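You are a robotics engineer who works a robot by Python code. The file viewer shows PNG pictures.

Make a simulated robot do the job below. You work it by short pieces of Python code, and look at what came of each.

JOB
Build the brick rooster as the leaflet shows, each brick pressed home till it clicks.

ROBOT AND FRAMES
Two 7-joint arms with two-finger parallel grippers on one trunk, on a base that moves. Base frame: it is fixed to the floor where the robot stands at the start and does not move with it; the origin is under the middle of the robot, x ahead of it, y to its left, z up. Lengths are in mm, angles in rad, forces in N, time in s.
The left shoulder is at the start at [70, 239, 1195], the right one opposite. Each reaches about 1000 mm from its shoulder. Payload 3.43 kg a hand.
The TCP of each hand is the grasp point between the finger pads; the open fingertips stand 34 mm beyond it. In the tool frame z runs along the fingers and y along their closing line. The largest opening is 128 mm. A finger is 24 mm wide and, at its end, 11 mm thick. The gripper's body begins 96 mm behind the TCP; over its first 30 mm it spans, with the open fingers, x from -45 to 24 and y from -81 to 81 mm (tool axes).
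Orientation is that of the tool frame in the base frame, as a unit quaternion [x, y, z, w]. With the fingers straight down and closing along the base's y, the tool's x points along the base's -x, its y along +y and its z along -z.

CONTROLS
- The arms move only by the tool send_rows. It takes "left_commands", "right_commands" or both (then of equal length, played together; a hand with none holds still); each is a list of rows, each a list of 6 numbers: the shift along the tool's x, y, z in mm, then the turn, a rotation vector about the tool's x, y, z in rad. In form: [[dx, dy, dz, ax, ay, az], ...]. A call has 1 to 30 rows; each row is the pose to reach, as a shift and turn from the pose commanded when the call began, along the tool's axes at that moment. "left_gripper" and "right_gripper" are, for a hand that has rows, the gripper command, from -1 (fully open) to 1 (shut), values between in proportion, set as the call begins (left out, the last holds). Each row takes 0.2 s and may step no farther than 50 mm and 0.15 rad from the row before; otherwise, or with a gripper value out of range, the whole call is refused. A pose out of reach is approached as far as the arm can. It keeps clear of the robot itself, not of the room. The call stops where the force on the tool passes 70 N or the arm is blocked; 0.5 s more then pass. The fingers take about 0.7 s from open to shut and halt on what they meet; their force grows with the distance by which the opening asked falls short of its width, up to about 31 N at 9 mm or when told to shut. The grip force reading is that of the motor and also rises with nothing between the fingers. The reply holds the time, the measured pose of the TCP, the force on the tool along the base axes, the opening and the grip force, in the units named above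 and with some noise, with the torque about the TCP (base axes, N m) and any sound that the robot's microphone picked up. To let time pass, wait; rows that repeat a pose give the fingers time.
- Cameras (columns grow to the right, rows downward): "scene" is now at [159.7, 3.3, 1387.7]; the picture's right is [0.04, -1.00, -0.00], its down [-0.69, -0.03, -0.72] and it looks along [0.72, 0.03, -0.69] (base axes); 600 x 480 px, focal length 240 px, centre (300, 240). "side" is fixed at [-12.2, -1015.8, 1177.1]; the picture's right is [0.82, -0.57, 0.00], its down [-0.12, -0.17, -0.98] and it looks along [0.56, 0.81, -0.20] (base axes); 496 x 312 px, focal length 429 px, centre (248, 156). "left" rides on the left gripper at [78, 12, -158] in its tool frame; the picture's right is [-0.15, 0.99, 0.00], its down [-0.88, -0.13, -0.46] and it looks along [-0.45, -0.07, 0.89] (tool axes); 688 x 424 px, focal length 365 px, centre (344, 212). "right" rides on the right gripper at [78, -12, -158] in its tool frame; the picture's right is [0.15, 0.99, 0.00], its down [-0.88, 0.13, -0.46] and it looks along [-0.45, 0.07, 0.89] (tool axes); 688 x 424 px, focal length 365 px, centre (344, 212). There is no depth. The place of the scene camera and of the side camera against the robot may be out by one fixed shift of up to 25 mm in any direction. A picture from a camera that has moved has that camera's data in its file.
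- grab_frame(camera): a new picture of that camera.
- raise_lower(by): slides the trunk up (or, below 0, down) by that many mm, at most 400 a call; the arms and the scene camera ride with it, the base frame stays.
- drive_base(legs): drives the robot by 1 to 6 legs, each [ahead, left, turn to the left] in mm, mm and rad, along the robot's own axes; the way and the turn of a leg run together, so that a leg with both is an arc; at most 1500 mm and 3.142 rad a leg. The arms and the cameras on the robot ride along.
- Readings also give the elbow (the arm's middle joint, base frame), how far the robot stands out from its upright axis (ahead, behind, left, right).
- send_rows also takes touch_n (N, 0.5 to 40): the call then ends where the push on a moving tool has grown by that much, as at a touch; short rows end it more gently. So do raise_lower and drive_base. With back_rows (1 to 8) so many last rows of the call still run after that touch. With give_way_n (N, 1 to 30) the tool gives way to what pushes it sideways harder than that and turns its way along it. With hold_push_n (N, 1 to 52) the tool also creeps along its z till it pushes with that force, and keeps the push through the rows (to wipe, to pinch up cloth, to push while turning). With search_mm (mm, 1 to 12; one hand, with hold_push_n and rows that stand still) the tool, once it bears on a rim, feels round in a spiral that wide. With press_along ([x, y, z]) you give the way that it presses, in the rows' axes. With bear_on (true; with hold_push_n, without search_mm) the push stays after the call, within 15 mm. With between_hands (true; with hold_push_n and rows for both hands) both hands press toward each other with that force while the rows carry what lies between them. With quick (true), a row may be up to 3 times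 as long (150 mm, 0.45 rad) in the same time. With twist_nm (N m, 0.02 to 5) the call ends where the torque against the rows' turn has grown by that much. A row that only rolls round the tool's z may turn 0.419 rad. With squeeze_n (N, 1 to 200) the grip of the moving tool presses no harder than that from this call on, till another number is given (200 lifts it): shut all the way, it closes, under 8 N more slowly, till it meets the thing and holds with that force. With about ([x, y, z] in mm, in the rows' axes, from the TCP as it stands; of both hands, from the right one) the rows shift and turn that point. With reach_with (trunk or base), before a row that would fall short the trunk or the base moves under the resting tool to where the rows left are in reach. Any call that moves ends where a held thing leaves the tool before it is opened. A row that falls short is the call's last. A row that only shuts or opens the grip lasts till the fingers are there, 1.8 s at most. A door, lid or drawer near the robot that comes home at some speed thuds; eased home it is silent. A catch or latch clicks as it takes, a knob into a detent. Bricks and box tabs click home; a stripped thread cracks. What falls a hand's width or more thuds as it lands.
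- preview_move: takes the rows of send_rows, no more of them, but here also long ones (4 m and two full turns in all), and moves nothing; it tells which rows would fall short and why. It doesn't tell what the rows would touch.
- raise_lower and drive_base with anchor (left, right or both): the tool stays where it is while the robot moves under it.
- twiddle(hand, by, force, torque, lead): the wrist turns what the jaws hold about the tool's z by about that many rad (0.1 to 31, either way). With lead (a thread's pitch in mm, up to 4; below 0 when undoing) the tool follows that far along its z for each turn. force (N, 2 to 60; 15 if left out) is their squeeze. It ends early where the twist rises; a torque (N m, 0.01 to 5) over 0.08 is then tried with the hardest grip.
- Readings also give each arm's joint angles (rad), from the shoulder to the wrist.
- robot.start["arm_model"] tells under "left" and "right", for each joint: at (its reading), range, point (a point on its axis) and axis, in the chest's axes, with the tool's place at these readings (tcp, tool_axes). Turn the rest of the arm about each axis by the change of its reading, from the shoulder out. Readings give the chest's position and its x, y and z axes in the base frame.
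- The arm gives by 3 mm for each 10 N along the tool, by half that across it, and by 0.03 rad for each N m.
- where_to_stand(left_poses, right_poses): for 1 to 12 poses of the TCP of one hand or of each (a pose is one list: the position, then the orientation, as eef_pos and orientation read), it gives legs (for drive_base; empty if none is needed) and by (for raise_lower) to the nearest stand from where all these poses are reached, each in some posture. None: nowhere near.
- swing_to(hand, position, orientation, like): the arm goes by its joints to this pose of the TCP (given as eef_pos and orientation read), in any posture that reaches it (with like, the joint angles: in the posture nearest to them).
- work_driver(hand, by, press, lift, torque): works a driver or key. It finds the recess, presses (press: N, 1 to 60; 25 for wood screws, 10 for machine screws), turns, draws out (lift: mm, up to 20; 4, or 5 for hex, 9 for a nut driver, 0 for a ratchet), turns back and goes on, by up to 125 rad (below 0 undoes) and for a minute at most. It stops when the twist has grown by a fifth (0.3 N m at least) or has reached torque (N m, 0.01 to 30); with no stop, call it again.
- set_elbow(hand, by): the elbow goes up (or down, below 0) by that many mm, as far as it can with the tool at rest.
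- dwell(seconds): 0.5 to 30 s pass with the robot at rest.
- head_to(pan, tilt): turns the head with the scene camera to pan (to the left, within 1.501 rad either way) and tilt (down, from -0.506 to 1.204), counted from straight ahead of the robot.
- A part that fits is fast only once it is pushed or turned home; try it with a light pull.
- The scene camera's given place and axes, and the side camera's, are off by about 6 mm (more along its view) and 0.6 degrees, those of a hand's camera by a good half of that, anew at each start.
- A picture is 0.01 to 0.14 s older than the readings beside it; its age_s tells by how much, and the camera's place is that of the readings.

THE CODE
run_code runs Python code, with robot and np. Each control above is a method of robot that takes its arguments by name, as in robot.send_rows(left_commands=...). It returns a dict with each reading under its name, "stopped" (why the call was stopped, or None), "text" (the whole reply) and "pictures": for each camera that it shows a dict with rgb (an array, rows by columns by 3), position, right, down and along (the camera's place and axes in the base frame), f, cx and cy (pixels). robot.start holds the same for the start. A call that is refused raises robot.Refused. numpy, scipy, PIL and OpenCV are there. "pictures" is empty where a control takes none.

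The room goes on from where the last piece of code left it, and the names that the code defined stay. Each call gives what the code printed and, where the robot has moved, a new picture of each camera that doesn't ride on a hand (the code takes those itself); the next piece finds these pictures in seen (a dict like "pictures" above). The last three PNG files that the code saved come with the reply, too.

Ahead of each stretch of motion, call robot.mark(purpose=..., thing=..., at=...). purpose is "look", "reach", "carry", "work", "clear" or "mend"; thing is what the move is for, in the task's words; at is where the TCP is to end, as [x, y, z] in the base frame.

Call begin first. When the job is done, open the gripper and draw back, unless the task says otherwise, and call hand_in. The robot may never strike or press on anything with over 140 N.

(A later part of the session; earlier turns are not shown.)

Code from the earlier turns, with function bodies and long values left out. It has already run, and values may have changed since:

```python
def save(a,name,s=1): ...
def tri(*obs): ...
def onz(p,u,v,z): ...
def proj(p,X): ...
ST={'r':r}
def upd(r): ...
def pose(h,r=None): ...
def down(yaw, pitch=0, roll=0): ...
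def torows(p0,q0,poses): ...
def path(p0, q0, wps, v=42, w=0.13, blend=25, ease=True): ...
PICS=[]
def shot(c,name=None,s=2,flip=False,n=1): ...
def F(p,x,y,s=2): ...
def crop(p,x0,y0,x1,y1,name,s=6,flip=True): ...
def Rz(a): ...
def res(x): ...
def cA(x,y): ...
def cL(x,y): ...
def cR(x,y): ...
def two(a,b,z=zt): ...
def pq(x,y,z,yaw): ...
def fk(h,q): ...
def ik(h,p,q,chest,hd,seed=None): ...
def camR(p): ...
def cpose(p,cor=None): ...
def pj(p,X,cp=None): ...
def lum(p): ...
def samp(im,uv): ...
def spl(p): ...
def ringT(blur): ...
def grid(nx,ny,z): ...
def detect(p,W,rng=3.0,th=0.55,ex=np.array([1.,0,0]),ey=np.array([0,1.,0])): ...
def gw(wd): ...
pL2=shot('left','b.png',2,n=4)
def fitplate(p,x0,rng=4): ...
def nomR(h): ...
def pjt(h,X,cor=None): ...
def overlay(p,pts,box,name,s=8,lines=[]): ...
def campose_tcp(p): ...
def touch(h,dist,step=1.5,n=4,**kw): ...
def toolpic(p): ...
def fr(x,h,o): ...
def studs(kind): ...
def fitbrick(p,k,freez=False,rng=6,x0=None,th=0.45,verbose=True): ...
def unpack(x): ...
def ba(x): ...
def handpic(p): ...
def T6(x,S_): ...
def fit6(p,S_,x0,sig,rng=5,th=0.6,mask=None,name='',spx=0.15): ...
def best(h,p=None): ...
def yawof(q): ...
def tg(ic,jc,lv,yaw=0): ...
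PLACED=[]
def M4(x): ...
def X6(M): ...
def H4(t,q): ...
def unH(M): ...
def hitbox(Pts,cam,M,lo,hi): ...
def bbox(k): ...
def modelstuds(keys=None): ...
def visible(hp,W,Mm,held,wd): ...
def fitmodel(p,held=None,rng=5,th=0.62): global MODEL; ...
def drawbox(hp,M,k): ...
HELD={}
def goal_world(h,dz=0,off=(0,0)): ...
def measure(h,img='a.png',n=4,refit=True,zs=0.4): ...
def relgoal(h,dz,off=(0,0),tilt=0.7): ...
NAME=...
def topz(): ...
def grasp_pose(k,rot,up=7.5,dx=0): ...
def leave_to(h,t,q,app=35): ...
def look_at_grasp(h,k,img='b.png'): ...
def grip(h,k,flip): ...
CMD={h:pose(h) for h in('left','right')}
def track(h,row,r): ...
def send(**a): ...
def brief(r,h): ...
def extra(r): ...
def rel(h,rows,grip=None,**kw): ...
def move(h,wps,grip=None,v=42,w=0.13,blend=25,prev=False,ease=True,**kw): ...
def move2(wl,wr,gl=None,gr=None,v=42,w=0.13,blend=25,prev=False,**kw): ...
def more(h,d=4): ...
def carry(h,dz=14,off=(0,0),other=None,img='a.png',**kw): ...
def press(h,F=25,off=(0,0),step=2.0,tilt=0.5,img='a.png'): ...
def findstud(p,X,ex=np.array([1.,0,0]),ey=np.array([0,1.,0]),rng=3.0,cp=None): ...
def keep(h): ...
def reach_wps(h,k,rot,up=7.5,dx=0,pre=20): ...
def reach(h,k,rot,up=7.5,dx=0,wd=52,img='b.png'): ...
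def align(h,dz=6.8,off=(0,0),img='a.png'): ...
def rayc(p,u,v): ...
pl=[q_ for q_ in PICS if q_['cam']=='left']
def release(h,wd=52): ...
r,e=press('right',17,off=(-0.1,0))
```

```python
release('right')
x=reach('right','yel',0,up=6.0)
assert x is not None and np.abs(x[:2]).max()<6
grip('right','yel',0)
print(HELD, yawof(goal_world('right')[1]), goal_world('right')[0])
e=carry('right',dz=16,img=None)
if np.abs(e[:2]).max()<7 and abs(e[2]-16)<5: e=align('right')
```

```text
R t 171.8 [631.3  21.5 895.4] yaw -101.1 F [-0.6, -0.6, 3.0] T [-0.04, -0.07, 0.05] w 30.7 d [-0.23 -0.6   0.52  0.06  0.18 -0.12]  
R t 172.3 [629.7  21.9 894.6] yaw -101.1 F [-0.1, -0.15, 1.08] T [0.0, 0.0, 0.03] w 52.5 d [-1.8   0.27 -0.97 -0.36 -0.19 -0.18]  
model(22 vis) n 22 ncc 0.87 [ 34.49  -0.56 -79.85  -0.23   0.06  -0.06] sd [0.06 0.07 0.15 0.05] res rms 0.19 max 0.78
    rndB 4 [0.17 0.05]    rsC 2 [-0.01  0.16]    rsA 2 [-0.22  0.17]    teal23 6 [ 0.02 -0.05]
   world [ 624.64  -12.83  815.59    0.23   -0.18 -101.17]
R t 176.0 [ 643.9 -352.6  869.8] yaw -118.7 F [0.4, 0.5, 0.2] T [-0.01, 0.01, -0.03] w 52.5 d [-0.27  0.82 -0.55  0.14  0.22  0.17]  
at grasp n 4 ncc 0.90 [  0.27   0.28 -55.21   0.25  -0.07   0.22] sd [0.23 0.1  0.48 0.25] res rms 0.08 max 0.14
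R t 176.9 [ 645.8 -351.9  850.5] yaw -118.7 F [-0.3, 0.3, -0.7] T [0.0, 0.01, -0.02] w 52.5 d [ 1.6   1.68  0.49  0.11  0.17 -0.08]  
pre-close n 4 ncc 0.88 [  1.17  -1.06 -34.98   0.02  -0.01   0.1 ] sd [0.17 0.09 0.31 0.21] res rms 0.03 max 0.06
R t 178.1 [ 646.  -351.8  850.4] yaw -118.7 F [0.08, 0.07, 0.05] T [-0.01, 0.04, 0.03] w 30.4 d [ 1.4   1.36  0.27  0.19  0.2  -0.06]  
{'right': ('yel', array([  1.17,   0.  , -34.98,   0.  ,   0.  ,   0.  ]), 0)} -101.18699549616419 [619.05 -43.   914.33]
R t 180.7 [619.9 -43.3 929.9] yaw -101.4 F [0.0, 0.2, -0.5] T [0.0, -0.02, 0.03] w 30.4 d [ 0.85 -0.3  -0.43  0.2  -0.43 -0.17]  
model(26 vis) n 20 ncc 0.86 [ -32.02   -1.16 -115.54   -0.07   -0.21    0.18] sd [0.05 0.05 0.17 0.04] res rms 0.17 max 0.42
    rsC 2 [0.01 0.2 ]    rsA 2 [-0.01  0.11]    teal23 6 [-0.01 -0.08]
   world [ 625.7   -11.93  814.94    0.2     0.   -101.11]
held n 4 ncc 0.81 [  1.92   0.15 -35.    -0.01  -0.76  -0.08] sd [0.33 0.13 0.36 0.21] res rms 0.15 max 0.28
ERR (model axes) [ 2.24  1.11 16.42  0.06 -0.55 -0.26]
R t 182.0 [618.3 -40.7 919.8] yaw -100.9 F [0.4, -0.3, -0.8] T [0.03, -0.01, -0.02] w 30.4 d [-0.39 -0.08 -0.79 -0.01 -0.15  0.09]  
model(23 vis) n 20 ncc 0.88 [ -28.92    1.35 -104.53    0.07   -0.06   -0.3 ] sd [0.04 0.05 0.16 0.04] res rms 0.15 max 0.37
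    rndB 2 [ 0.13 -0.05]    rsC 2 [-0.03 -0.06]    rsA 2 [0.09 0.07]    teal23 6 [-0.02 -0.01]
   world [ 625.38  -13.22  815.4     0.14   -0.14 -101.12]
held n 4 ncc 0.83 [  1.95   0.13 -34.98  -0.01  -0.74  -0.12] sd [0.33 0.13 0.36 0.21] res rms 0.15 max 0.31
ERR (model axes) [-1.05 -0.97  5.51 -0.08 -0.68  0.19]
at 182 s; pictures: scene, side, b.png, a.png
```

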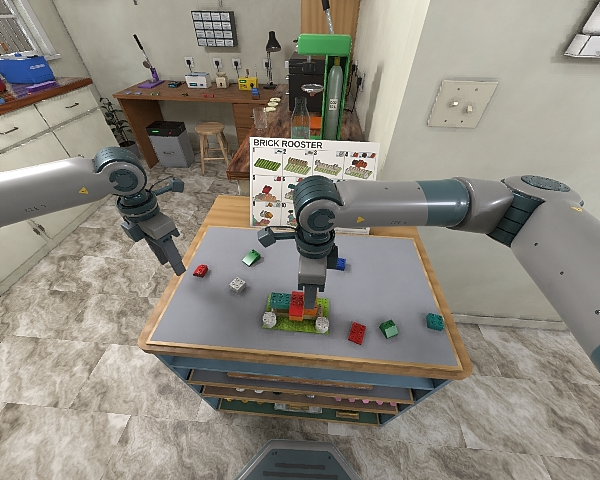

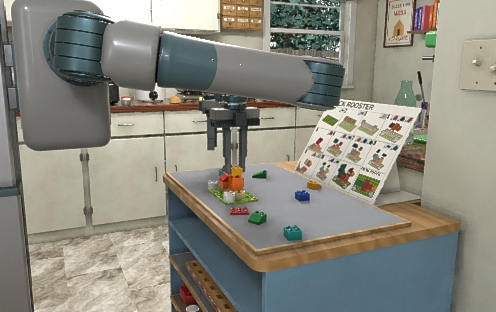

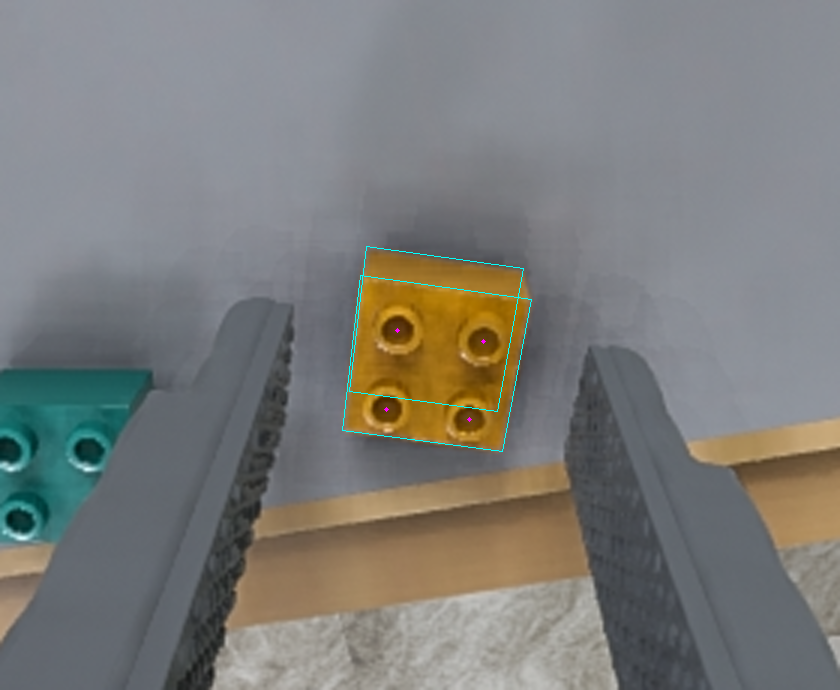

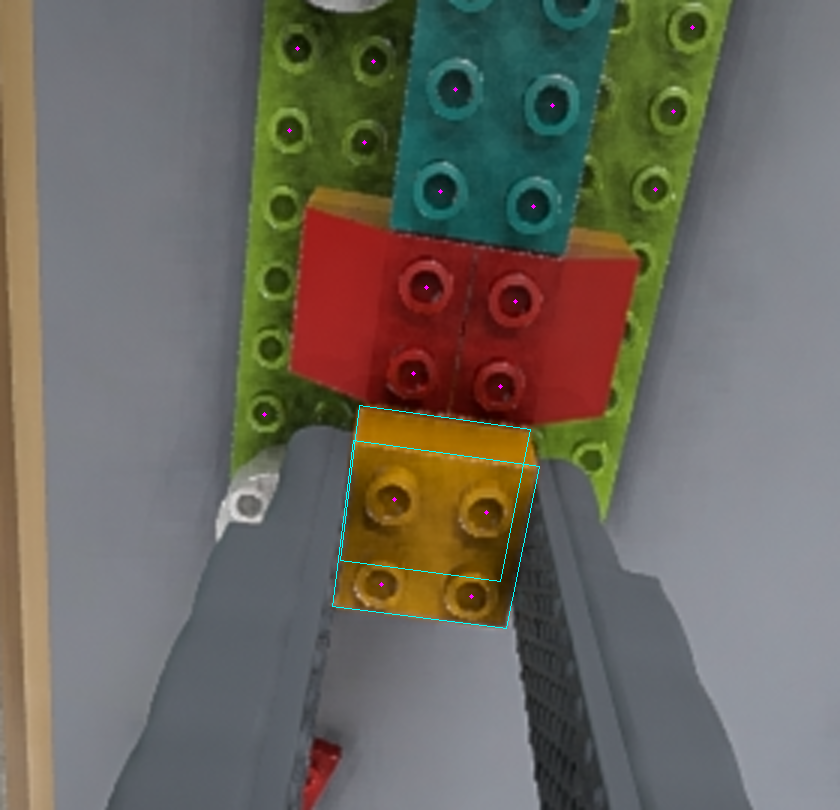

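```python
r,e=press('right',17,off=(0.2,0))
```

```text
R t 184.1 [619.3 -41.8 912.9] yaw -100.9 F [1.8, -0.5, 16.1] T [-0.08, 0.01, 0.03] w 30.4 d [-0.39 -0.08 -0.79 -0.01 -0.15  0.09]  click
model(23 vis) n 19 ncc 0.88 [-30.1    0.11 -98.45  -0.22  -0.17  -0.11] sd [0.04 0.05 0.15 0.04] res rms 0.16 max 0.44
    rndB 1 [0.31 0.29]    rsC 2 [0.01 0.02]    rsA 2 [-0.1   0.13]    teal23 6 [ 0.03 -0.03]
   world [ 625.75  -12.91  815.02    0.17   -0.16 -100.98]
held n 4 ncc 0.84 [  2.03   0.13 -35.07  -0.01  -0.79  -0.07] sd [0.48 0.13 0.66 0.21] res rms 0.17 max 0.35
ERR (model axes) [ 0.31 -0.15 -0.72  0.21 -0.62  0.04]
at 184 s; pictures: scene, side, a.png
```

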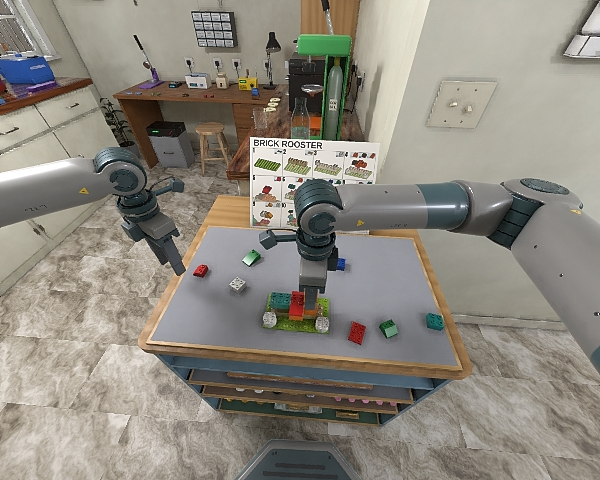

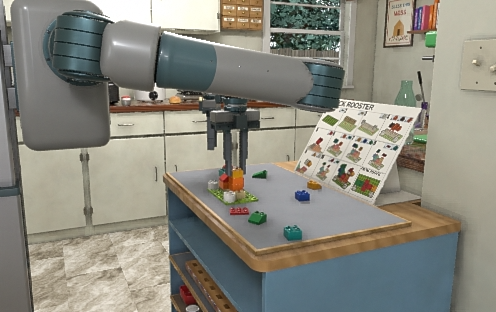

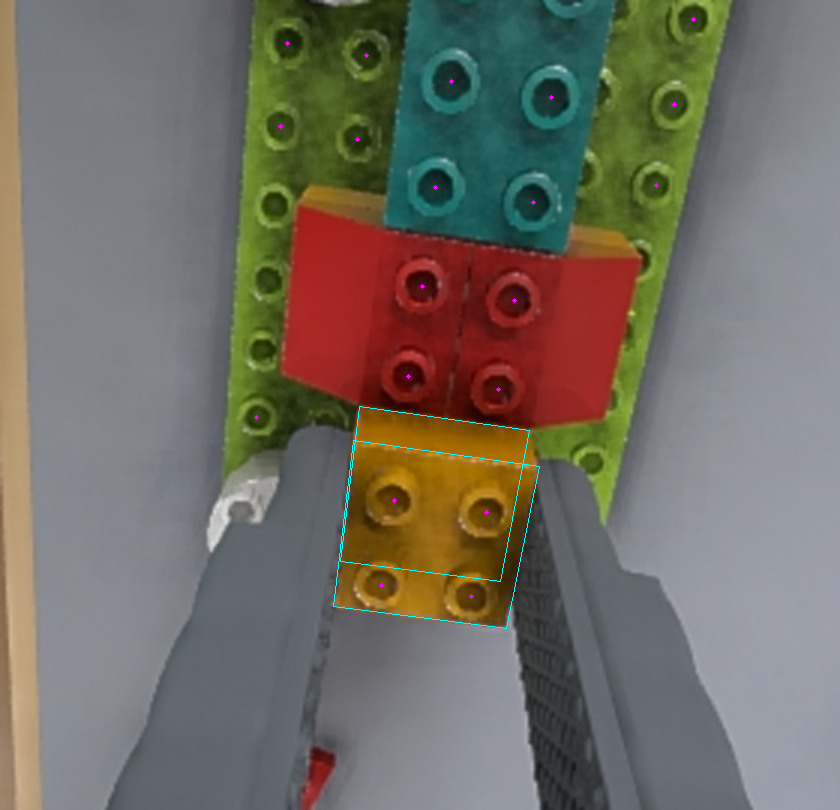

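```python
release('right')
x=reach('right','blue',0,up=5.0,dx=6)
assert x is not None and np.abs(x[:2]-[-6,0]).max()<6
grip('right','blue',0)
print(HELD, yawof(goal_world('right')[1]), goal_world('right')[0])
e=carry('right',dz=16,img=None)
if np.abs(e[:2]).max()<7 and abs(e[2]-16)<5: e=align('right',dz=7.3)
```

```text
R t 185.0 [618.7 -42.7 913.1] yaw -100.7 F [0.1, -0.6, -0.3] T [-0.01, 0.01, -0.01] w 30.4 d [-0.81 -0.56 -0.98 -0.02 -0.12  0.42]  
R t 185.5 [619.2 -41.9 915.2] yaw -100.7 F [-0.12, -0.03, -0.23] T [0.03, 0.0, 0.03] w 52.7 d [-0.11  0.38  1.36 -0.09 -0.01  0.34]  
model(29 vis) n 24 ncc 0.87 [-30.27  -0.39 -99.63   0.21   0.04  -0.16] sd [0.05 0.05 0.1  0.03] res rms 0.18 max 0.42
    rndB 1 [0.22 0.15]    rndA 2 [-0.09 -0.03]    rsC 2 [0.06 0.11]    rsA 2 [0.05 0.26]    teal23 6 [ 0.1  -0.01]    yel 4 [-0.17 -0.14]
   world [ 624.36  -13.1   815.15    0.24   -0.12 -100.88]
R t 187.6 [ 765.2 -159.4  868.2] yaw -107.6 F [0.1, 0.5, -0.2] T [-0.01, 0.01, 0.02] w 52.7 d [-1.62  1.07 -1.15 -0.04  0.25 -0.04]  
at grasp n 4 ncc 0.89 [ -6.25   1.57 -54.11   0.27   0.18  -0.  ] sd [0.21 0.1  0.47 0.22] res rms 0.03 max 0.06
R t 188.5 [ 766.9 -159.5  849.6] yaw -107.6 F [0.1, -0.6, 0.3] T [-0.03, -0.03, -0.03] w 52.7 d [-1.06  0.94  0.65 -0.06  0.04 -0.03]  
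pre-close n 4 ncc 0.89 [ -5.71  -0.78 -34.02  -0.01   0.01  -0.05] sd [0.16 0.09 0.31 0.22] res rms 0.08 max 0.12
R t 189.7 [ 766.8 -159.7  849.6] yaw -107.5 F [0.47, 0.2, -0.26] T [-0.02, -0.01, 0.02] w 30.7 d [-0.9   0.51  0.49 -0.26 -0.26  0.05]  
{'right': ('blue', array([ -5.71,   0.  , -34.02,   0.  ,   0.  ,   0.  ]), 0)} -100.96738749960427 [636.05  44.25 913.37]
R t 192.1 [636.4  43.5 931.4] yaw -101.0 F [0.1, 0.8, 0.5] T [0.0, -0.04, -0.01] w 30.7 d [ 0.35 -0.75  2.03 -0.16  0.02  0.01]  
model(16 vis) n 16 ncc 0.83 [  57.2    -1.18 -117.38    0.23    0.35    0.03] sd [0.08 0.08 0.17 0.05] res rms 0.13 max 0.34
    rndB 4 [0.01 0.02]    rsC 2 [0.03 0.09]    rsA 2 [-0.09 -0.01]    teal23 2 [ 0.   -0.04]
   world [ 624.24  -12.64  815.21    0.27    0.16 -101.01]
held n 4 ncc 0.83 [ -5.71   0.1  -34.16  -0.05  -0.17  -0.17] sd [0.26 0.13 0.36 0.2 ] res rms 0.14 max 0.30
ERR (model axes) [ 0.59  1.64 18.83 -0.28 -0.52 -0.19]
R t 193.0 [635.   44.3 919.4] yaw -101.0 F [0.2, -0.2, 0.0] T [0.03, 0.0, -0.01] w 30.7 d [ 0.33 -0.6   1.08  0.03  0.06 -0.19]  
model(14 vis) n 14 ncc 0.86 [  58.92    0.57 -104.26    0.22   -0.1    -0.06] sd [0.1  0.14 0.24 0.09] res rms 0.14 max 0.37
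    rndB 3 [0.04 0.09]    rsC 2 [-0.1   0.08]    rsA 2 [-0.01  0.19]    teal23 2 [ 0.03 -0.22]
   world [ 624.42  -13.36  814.9     0.24    0.1  -101.03]
held n 4 ncc 0.85 [ -5.66   0.12 -34.16  -0.03  -0.25  -0.16] sd [0.27 0.13 0.36 0.2 ] res rms 0.14 max 0.32
ERR (model axes) [-0.46 -0.25  6.21 -0.25 -0.15 -0.1 ]
at 193 s; pictures: scene, side, b.png, a.png
```

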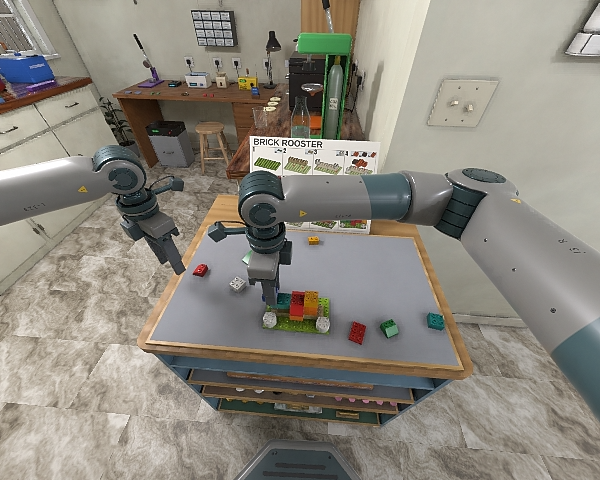

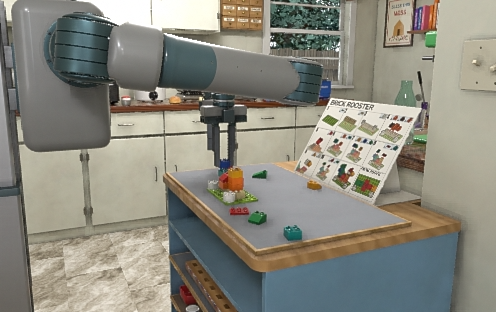

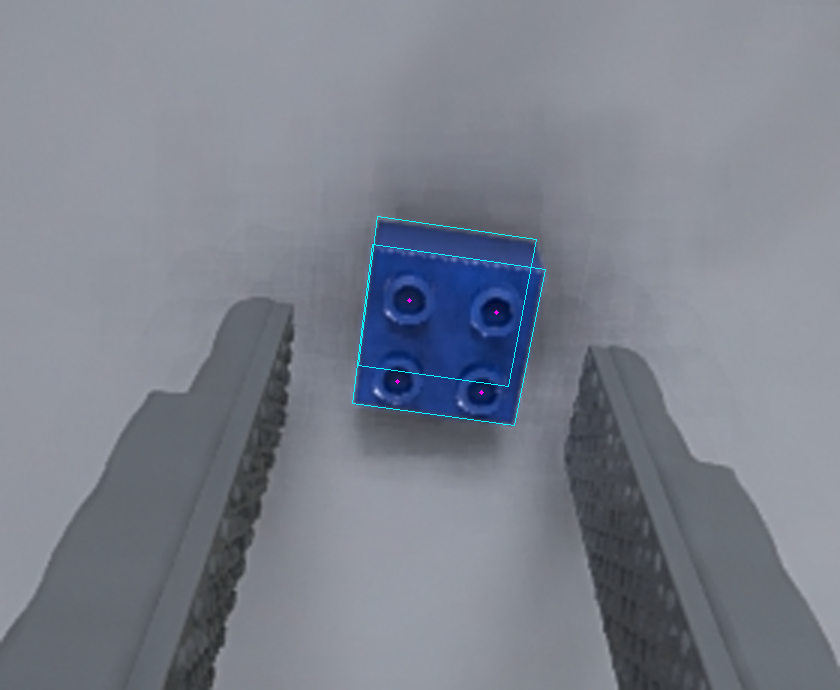

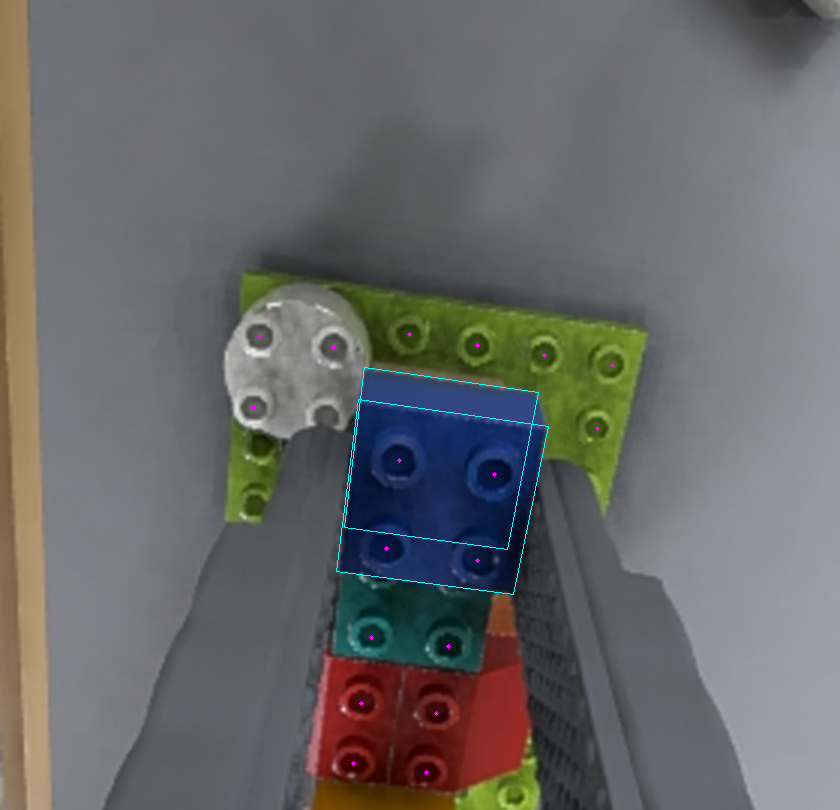

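```python
r,e=press('right',7,step=1.5)
```

```text
R t 194.8 [634.4  44.1 913.4] yaw -101.0 F [-0.2, 1.7, 11.4] T [0.03, 0.03, -0.06] w 30.7 d [ 0.33 -0.6   1.08  0.03  0.06 -0.19]  click
model(14 vis) n 14 ncc 0.87 [ 58.65   0.09 -97.6    0.17  -0.35  -0.23] sd [0.09 0.14 0.22 0.09] res rms 0.11 max 0.33
    rndB 3 [0.11 0.07]    rsC 2 [-0.12  0.04]    rsA 2 [0.03 0.2 ]    teal23 2 [ 0.01 -0.16]
   world [ 624.45  -13.52  815.78    0.26   -0.04 -101.27]
held n 4 ncc 0.85 [ -5.55   0.1  -34.28  -0.05  -0.3   -0.15] sd [0.36 0.13 0.58 0.2 ] res rms 0.12 max 0.28
ERR (model axes) [ 0.19 -0.06 -0.28 -0.22  0.05  0.09]
at 195 s; pictures: scene, side, a.png
```

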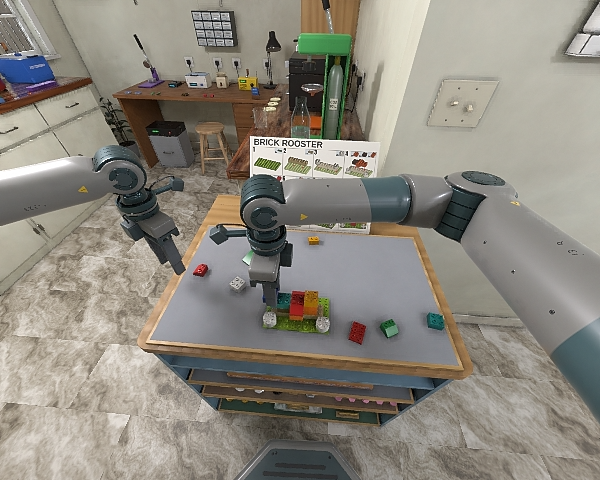

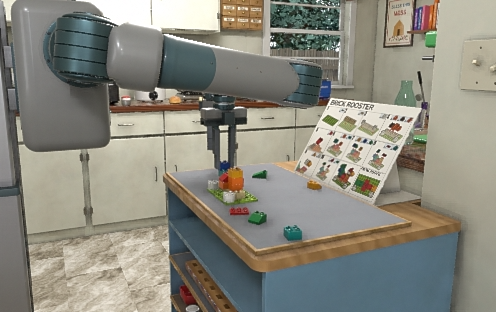

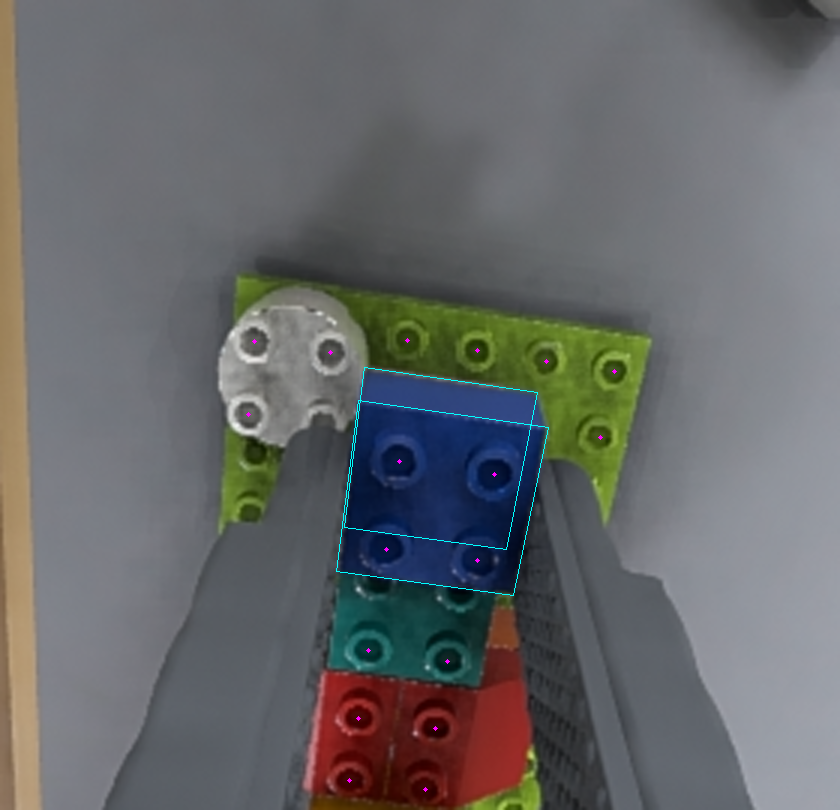

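```python
release('right')
x=reach('right','gsl',0,up=4.5)
assert x is not None and np.abs(x[:2]).max()<6
grip('right','gsl',0)
print(HELD, yawof(goal_world('right')[1]), goal_world('right')[0])
e=carry('right',dz=31,off=(3,0),img=None)
if np.abs(e[:2]).max()<8 and abs(e[2]-31)<5: e=align('right',off=(2.3,0),dz=7.3)
```

```text
R t 195.4 [634.5  43.9 913.5] yaw -101.0 F [0.1, 0.4, 1.2] T [0.03, 0.0, -0.01] w 30.7 d [-0.4  -0.62 -0.57  0.18 -0.02 -0.32]  
R t 195.9 [634.3  44.5 912.6] yaw -100.6 F [-0.12, 0.26, 0.18] T [0.01, -0.03, 0.03] w 51.9 d [-0.5   0.13 -1.33  0.14 -0.01  0.23]  
model(19 vis) n 19 ncc 0.87 [ 58.09   0.62 -97.98   0.25  -0.06  -0.68] sd [0.07 0.07 0.16 0.04] res rms 0.13 max 0.29
    rndB 3 [ 0.05 -0.03]    rsC 2 [0.02 0.08]    rsA 2 [0.   0.07]    teal23 2 [ 0.07 -0.21]    blue 4 [-0.05  0.05]
   world [ 624.61  -12.47  814.96    0.22    0.18 -101.22]
R t 198.7 [ 558.1 -231.5  867.3] yaw -163.8 F [0.8, 0.9, -0.3] T [-0.01, -0.01, 0.01] w 51.9 d [-0.45 -1.92 -1.55 -0.21 -0.15  0.04]  
at grasp n 2 ncc 0.92 [ -0.36  -2.6  -53.01  -0.17  -0.03  -0.02] sd [0.23 0.13 0.55 0.44] res rms 0.01 max 0.01
R t 199.6 [ 558.4 -229.2  847.7] yaw -163.7 F [0.4, 0.3, 0.6] T [-0.01, -0.01, 0.0] w 51.9 d [ 0.33 -1.72 -1.25 -0.07  0.01  0.17]  
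pre-close n 2 ncc 0.93 [  0.35  -0.37 -33.56  -0.    -0.    -0.  ] sd [0.18 0.12 0.34 0.39] res rms 0.04 max 0.06
R t 200.6 [ 558.2 -229.2  848.1] yaw -163.7 F [0.26, 0.2, -0.12] T [0.0, -0.03, 0.02] w 30.6 d [ 0.05 -1.29 -0.54 -0.07  0.12  0.13]  
{'right': ('gsl', array([  0.35,   0.  , -33.56,   0.  ,   0.  ,   0.  ]), 0)} -101.17799012195528 [630.81  18.85 912.91]
R t 203.4 [630.5  19.2 944.4] yaw -101.2 F [0.3, 0.2, -0.4] T [-0.01, 0.02, 0.01] w 30.6 d [ 0.27  3.29  0.49  0.09  0.07 -0.02]  
model(19 vis) n 19 ncc 0.88 [  32.3    -0.05 -129.59    0.27   -0.19    0.07] sd [0.06 0.06 0.13 0.03] res rms 0.14 max 0.34
    rndB 4 [ 0.05 -0.04]    yel 4 [-0.08 -0.09]    blue 4 [0.04 0.04]
   world [ 624.28  -12.83  815.21    0.13   -0.1  -101.15]
held n 2 ncc 0.81 [  0.5    0.13 -33.76  -0.04  -0.04   0.02] sd [0.3  0.15 0.42 0.25] res rms 0.13 max 0.18
ERR (model axes) [ 0.51  0.67 31.94 -0.31  0.15 -0.04]
R t 204.6 [630.2  16.2 919.4] yaw -101.1 F [0.1, -0.1, 0.1] T [0.02, -0.01, -0.01] w 30.6 d [ 0.88  1.12  0.01  0.07 -0.23  0.02]  
model(19 vis) n 19 ncc 0.87 [  29.32    0.22 -106.13    0.01    0.1    -0.1 ] sd [0.06 0.06 0.13 0.04] res rms 0.17 max 0.35
    rndB 4 [ 0.06 -0.07]    rsC 1 [-0.   -0.14]    rsA 1 [0.31 0.01]    yel 2 [-0.21 -0.16]    blue 4 [0.02 0.05]
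   world [ 624.8   -13.25  813.81    0.24    0.04 -101.22]
held n 2 ncc 0.84 [  0.56   0.12 -33.75  -0.02  -0.03  -0.02] sd [0.29 0.15 0.41 0.25] res rms 0.12 max 0.18
ERR (model axes) [ 3.12 -0.14  8.33 -0.03 -0.13  0.08]
at 205 s; pictures: scene, side, b.png, a.png
```

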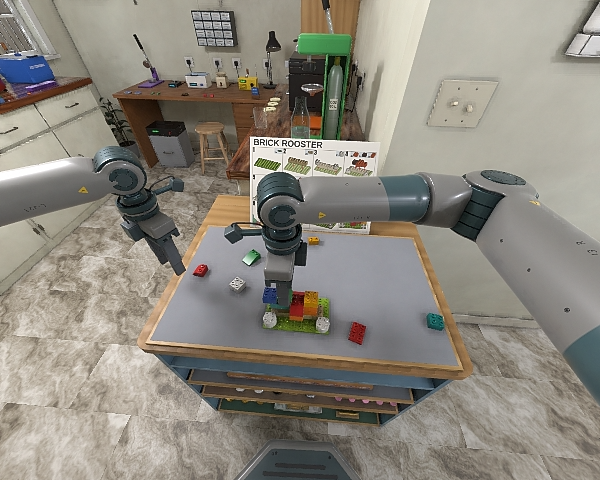

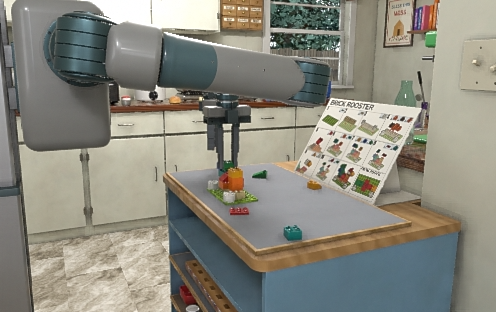

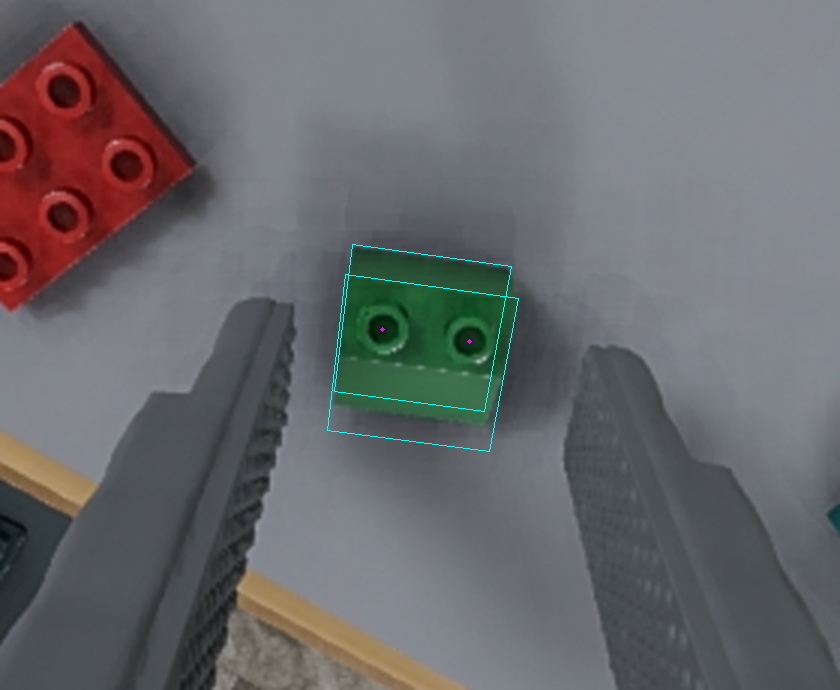

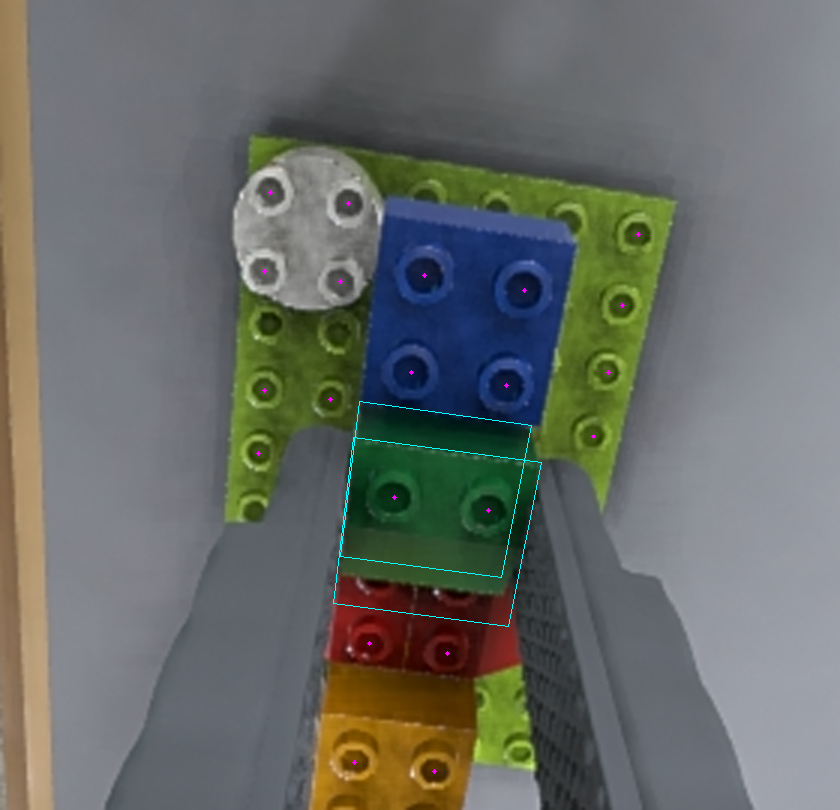

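```python
r,e=press('right',17,off=(0.4,0))
```

```text
R t 206.7 [629.2  17.3 916.1] yaw -101.0 F [-2.2, -0.5, 29.2] T [0.03, 0.1, -0.01] w 30.6 d [ 0.88  1.12  0.01  0.07 -0.23  0.02]  
model(17 vis) n 17 ncc 0.87 [  32.31   -0.68 -101.51   -0.17   -0.33   -0.15] sd [0.07 0.06 0.14 0.04] res rms 0.17 max 0.42
    rndB 4 [0.01 0.04]    rsC 1 [-0.15 -0.03]    rsA 1 [0.19 0.12]    yel 2 [-0.25 -0.24]    blue 4 [0.06 0.01]
   world [ 624.23  -13.71  815.51    0.3     0.03 -101.2 ]
held n 2 ncc 0.87 [  0.89   0.17 -34.45  -0.03  -0.01   0.01] sd [0.44 0.16 0.89 0.25] res rms 0.08 max 0.11
ERR (model axes) [0.96 0.57 3.24 0.14 0.31 0.16]
at 207 s; pictures: scene, side, a.png
```

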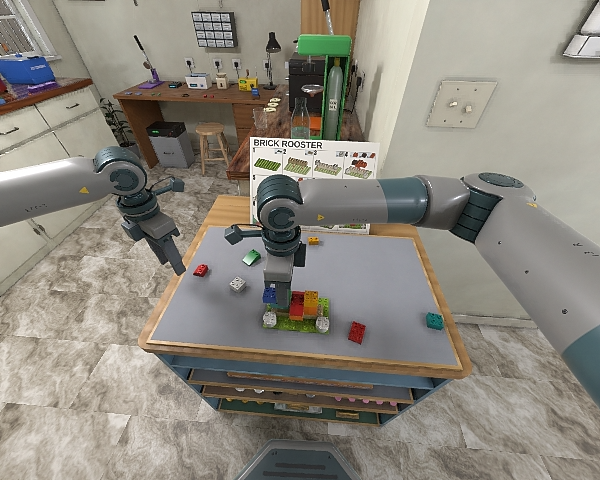

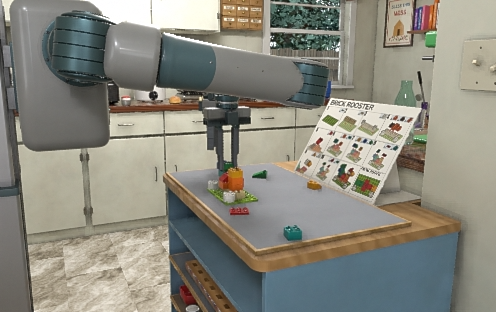

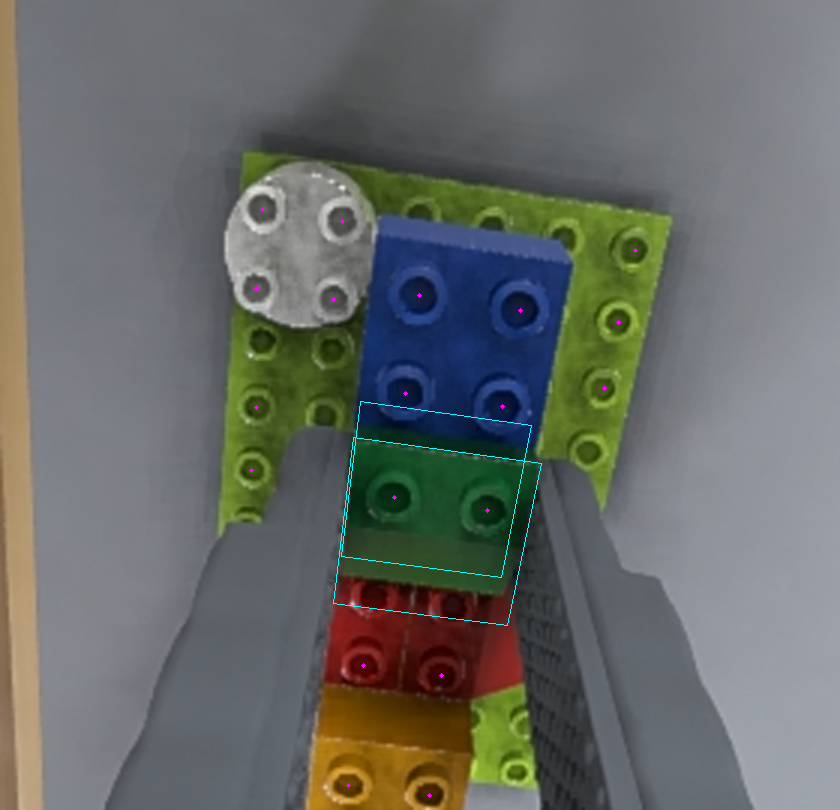

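```python
robot.mark(purpose='mend',thing=NAME['gsl'],at=list(goal_world('right')[0]))
r=rel('right',[[0,0,-8,0,0,0],[0,0,-14.5,0,0,0]])
e=measure('right')
```

```text
R t 207.7 [630.4  16.8 919.8] yaw -101.2 F [-0.3, 1.0, -0.1] T [0.0, -0.01, 0.02] w 30.6 d [ 0.14 -1.16  2.06  0.09 -0.17  0.03]  
model(19 vis) n 19 ncc 0.86 [  30.56   -0.56 -103.85   -0.02    0.08   -0.13] sd [0.06 0.06 0.14 0.04] res rms 0.21 max 0.49
    rndB 4 [ 0.01 -0.06]    rsC 1 [-0.04 -0.14]    rsA 1 [ 0.49 -0.08]    yel 2 [-0.26 -0.2 ]    blue 4 [0.05 0.07]
   world [ 624.07  -13.95  816.35    0.23    0.08 -101.27]
held n 2 ncc 0.85 [  0.6    0.1  -33.78  -0.05  -0.04   0.04] sd [0.3  0.16 0.43 0.25] res rms 0.16 max 0.22
ERR (model axes) [ 1.94  0.57  6.02 -0.03 -0.12  0.17]
at 208 s; pictures: scene, side, a.png
```

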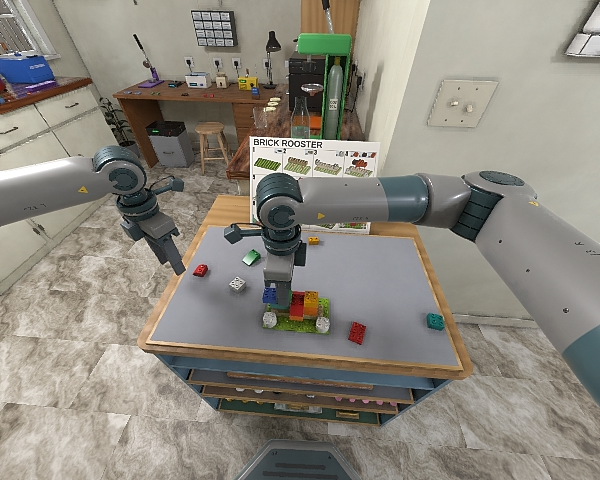

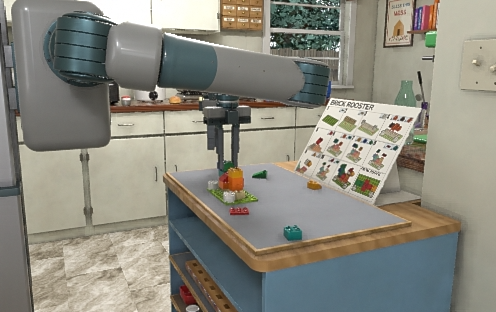

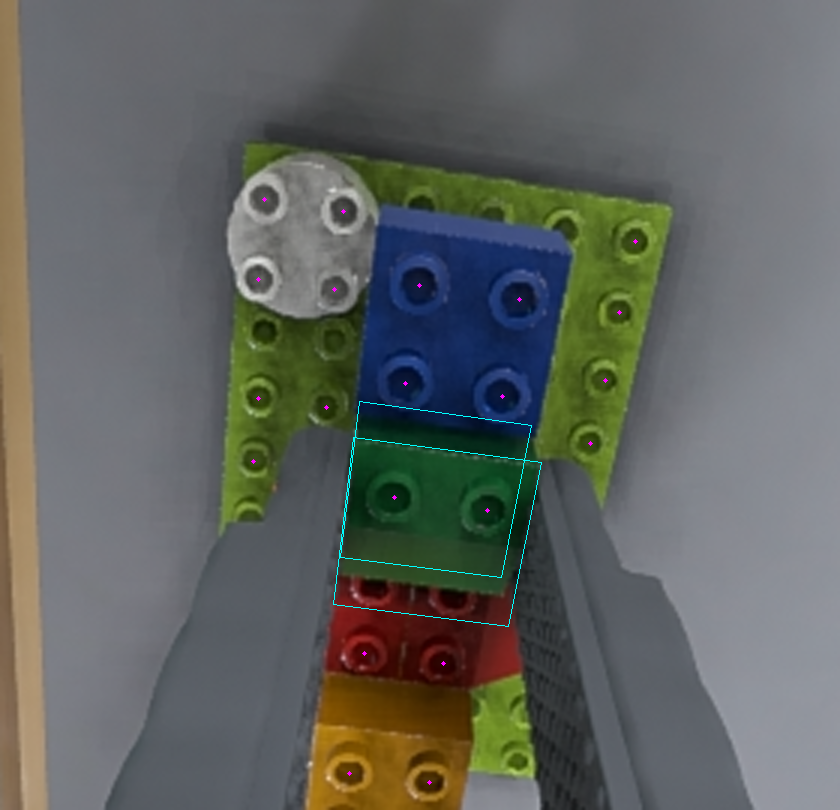

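```python
def trim(h,off=(0,0),dz=5.6,tol=0.5,n=2):
    e=ST['meas'][3]
    for i in range(n):
        if np.hypot(e[0]-off[0],e[1]-off[1])<tol and e[2]<7.2: break
        g=relgoal(h,dz,off=off,tilt=0.3);rel(h,[g]);e=measure(h,img=None)
    return e
e=trim('right',off=(0.1,0))
if np.hypot(e[0]-.1,e[1])<0.6: r,e=press('right',16,off=(0.1,0),tilt=0)
```

```text
R t 208.3 [630.7  19.9 918.4] yaw -101.4 F [0.6, -0.1, 0.9] T [-0.02, 0.01, 0.0] w 30.6 d [ 0.57  0.32  0.56 -0.18 -0.07 -0.06]  
model(17 vis) n 17 ncc 0.87 [  32.41    0.11 -104.02   -0.02    0.15    0.17] sd [0.06 0.06 0.14 0.04] res rms 0.16 max 0.39
    rndB 4 [-0.01 -0.02]    rsC 1 [0.03 0.04]    rsA 1 [0.19 0.09]    yel 2 [-0.28 -0.24]    blue 4 [0.04 0.02]
   world [ 625.06  -12.41  815.04    0.16    0.03 -101.29]
held n 2 ncc 0.85 [  0.59   0.12 -33.77  -0.04  -0.04   0.03] sd [0.3  0.15 0.42 0.25] res rms 0.14 max 0.20
ERR (model axes) [ 0.    0.09  6.17 -0.03 -0.19 -0.14]
R t 210.4 [630.6  19.8 912.3] yaw -101.4 F [-1.7, -1.4, 17.7] T [-0.13, 0.13, 0.05] w 30.6 d [ 0.57  0.32  0.56 -0.18 -0.07 -0.06]  click
model(15 vis) n 15 ncc 0.86 [ 32.54   0.2  -97.4   -0.01   0.14   0.2 ] sd [0.06 0.05 0.17 0.04] res rms 0.12 max 0.27
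    rndB 4 [ 0.1  -0.07]    rsC 1 [-0.11 -0.22]    rsA 1 [-0.05  0.12]    blue 4 [-0.01  0.03]
   world [ 624.9   -12.73  815.45    0.15   -0.03 -101.27]
held n 2 ncc 0.86 [  0.91   0.18 -34.38   0.    -0.01  -0.06] sd [0.43 0.16 0.88 0.25] res rms 0.08 max 0.11
ERR (model axes) [ 0.21  0.09 -1.05  0.01 -0.15 -0.26]
at 210 s; pictures: scene, side, a.png
```

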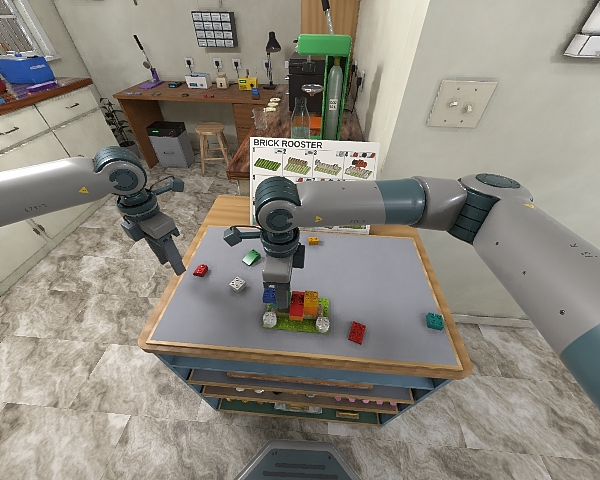

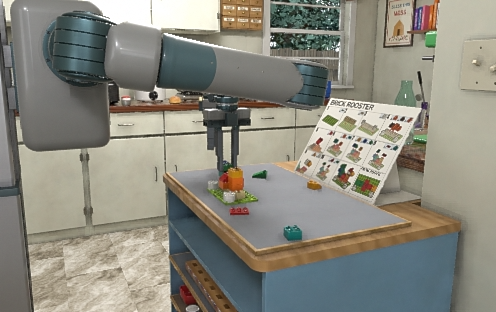

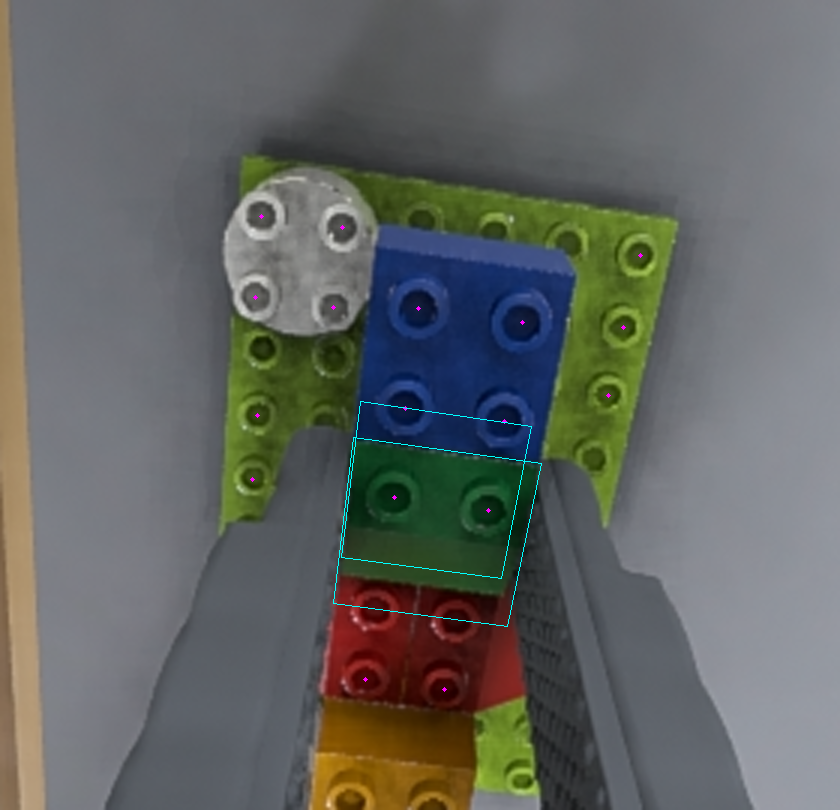

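```python
release('right')
x=reach('right','rpl',0,up=0.5,dx=-6,wd=50)
```

```text
R t 211.2 [630.7  19.8 912.3] yaw -101.4 F [-0.6, -0.1, 0.0] T [-0.06, -0.01, 0.01] w 30.6 d [ 0.72  0.4   0.11 -0.23 -0.13 -0.2 ]  
R t 211.7 [630.8  19.6 912.6] yaw -101.4 F [0.11, -0.01, 0.03] T [0.02, -0.01, 0.0] w 51.6 d [ 0.64  0.1   0.38 -0.17  0.06 -0.16]  
model(18 vis) n 18 ncc 0.85 [ 32.13   0.35 -97.98   0.1    0.31   0.17] sd [0.06 0.05 0.13 0.03] res rms 0.15 max 0.36
    rndB 4 [ 0.06 -0.03]    rndA 1 [-0.21  0.07]    rsC 1 [-0.08 -0.14]    rsA 1 [-0.02 -0.11]    blue 4 [-0.02  0.15]    gsl 2 [ 0.06 -0.34]
   world [ 624.97  -13.05  815.73    0.17    0.06 -101.32]
R t 214.6 [ 554.7 -149.6  865.1] yaw -29.7 F [-0.6, 0.3, 0.4] T [0.0, -0.03, 0.04] w 51.6 d [ 1.   -1.18  0.25  0.14  0.08 -0.03]  
at grasp n 6 ncc 0.90 [  5.22   1.41 -50.53  -0.08  -0.02   0.26] sd [0.19 0.06 0.43 0.15] res rms 0.09 max 0.13
at 215 s; pictures: scene, side, b.png
```

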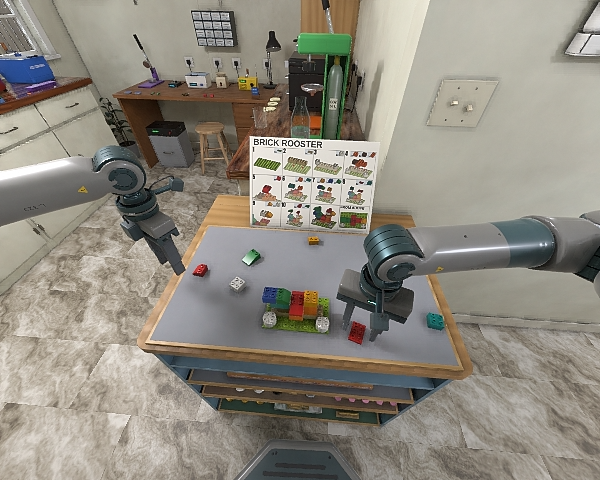

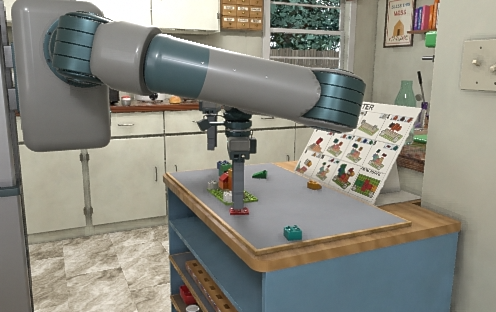

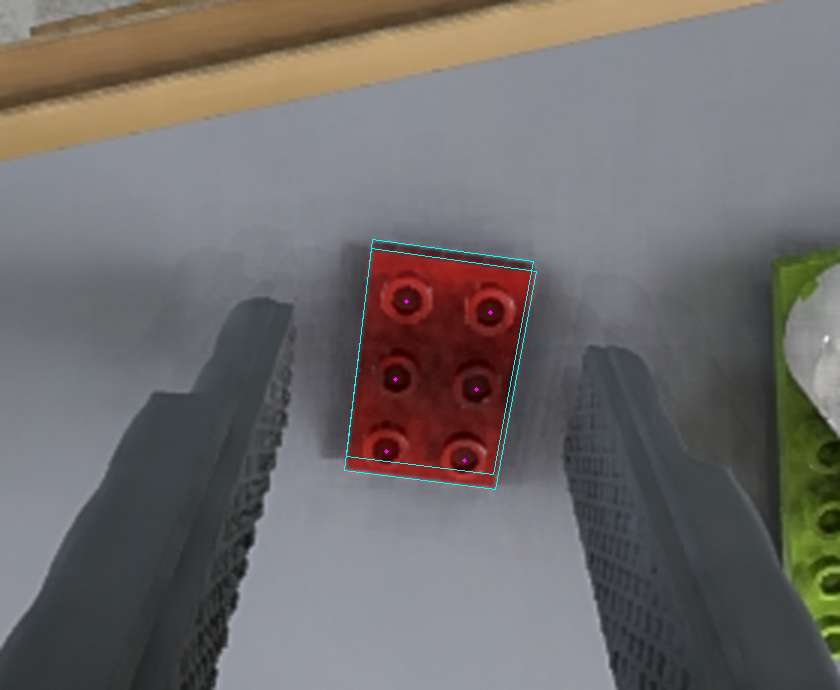

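```python
grip('right','rpl',0)
print(HELD, yawof(goal_world('right')[1]), goal_world('right')[0])
e=carry('right',dz=16,img=None)
if np.abs(e[:2]).max()<7 and abs(e[2]-16)<5: e=align('right',dz=6.8)
```

```text
R t 215.5 [ 554.1 -147.   844.8] yaw -29.3 F [-0.6, -0.4, -0.2] T [-0.02, -0.02, 0.03] w 51.5 d [0.15 0.11 0.92 0.   0.09 0.08]  
pre-close n 6 ncc 0.87 [  6.06  -0.12 -29.58   0.04   0.    -0.14] sd [0.15 0.05 0.29 0.15] res rms 0.11 max 0.19
R t 216.2 [ 554.1 -147.2  845. ] yaw -29.1 F [-0.33, -0.06, 1.05] T [-0.05, -0.03, 0.02] w 30.8 d [ 0.11 -0.11  0.89 -0.14 -0.01  0.28]  
{'right': ('rpl', array([  6.06,   0.  , -29.58,   0.  ,   0.  ,   0.  ]), 0)} -101.29394692014432 [618.23 -46.25 928.13]
R t 219.3 [618.4 -46.3 944. ] yaw -101.3 F [-0.1, -0.4, 0.1] T [-0.01, 0.05, 0.0] w 30.8 d [ 0.17 -0.05 -0.13 -0.09 -0.07  0.01]  
model(26 vis) n 18 ncc 0.84 [ -34.09   -0.32 -129.08    0.17    0.03    0.05] sd [0.04 0.04 0.18 0.04] res rms 0.17 max 0.35
    rndA 1 [ 0.1  -0.08]    rsC 2 [-0.09  0.05]    rsA 2 [-0.02  0.09]    blue 1 [-0.04  0.29]    gsl 2 [ 0.09 -0.24]
   world [ 624.07  -13.34  814.96    0.15   -0.04 -101.3 ]
held n 6 ncc 0.83 [  6.24   0.06 -29.58  -0.05  -0.33  -0.02] sd [0.2  0.07 0.33 0.13] res rms 0.08 max 0.21
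ERR (model axes) [ 0.28  0.64 16.31 -0.22 -0.36 -0.07]
R t 220.1 [618.5 -46.7 933.9] yaw -101.3 F [0.4, 0.0, -1.0] T [0.0, 0.01, 0.05] w 30.8 d [ 0.81 -0.82 -0.69 -0.08  0.17 -0.06]  
model(26 vis) n 17 ncc 0.85 [ -33.86    0.55 -119.79    0.23    0.06    0.07] sd [0.05 0.04 0.17 0.04] res rms 0.18 max 0.41
    rndA 1 [ 0.03 -0.13]    rsC 2 [-0.21  0.  ]    rsA 2 [0.02 0.04]    blue 1 [0.01 0.22]    gsl 2 [ 0.1  -0.21]
   world [ 625.75  -13.7   814.85    0.12   -0.02 -101.21]
held n 6 ncc 0.83 [  6.28   0.06 -29.62  -0.05  -0.31  -0.02] sd [0.2  0.07 0.33 0.14] res rms 0.09 max 0.23
ERR (model axes) [ 0.04 -0.18  7.02 -0.28 -0.37 -0.09]
at 220 s; pictures: scene, side, a.png
```

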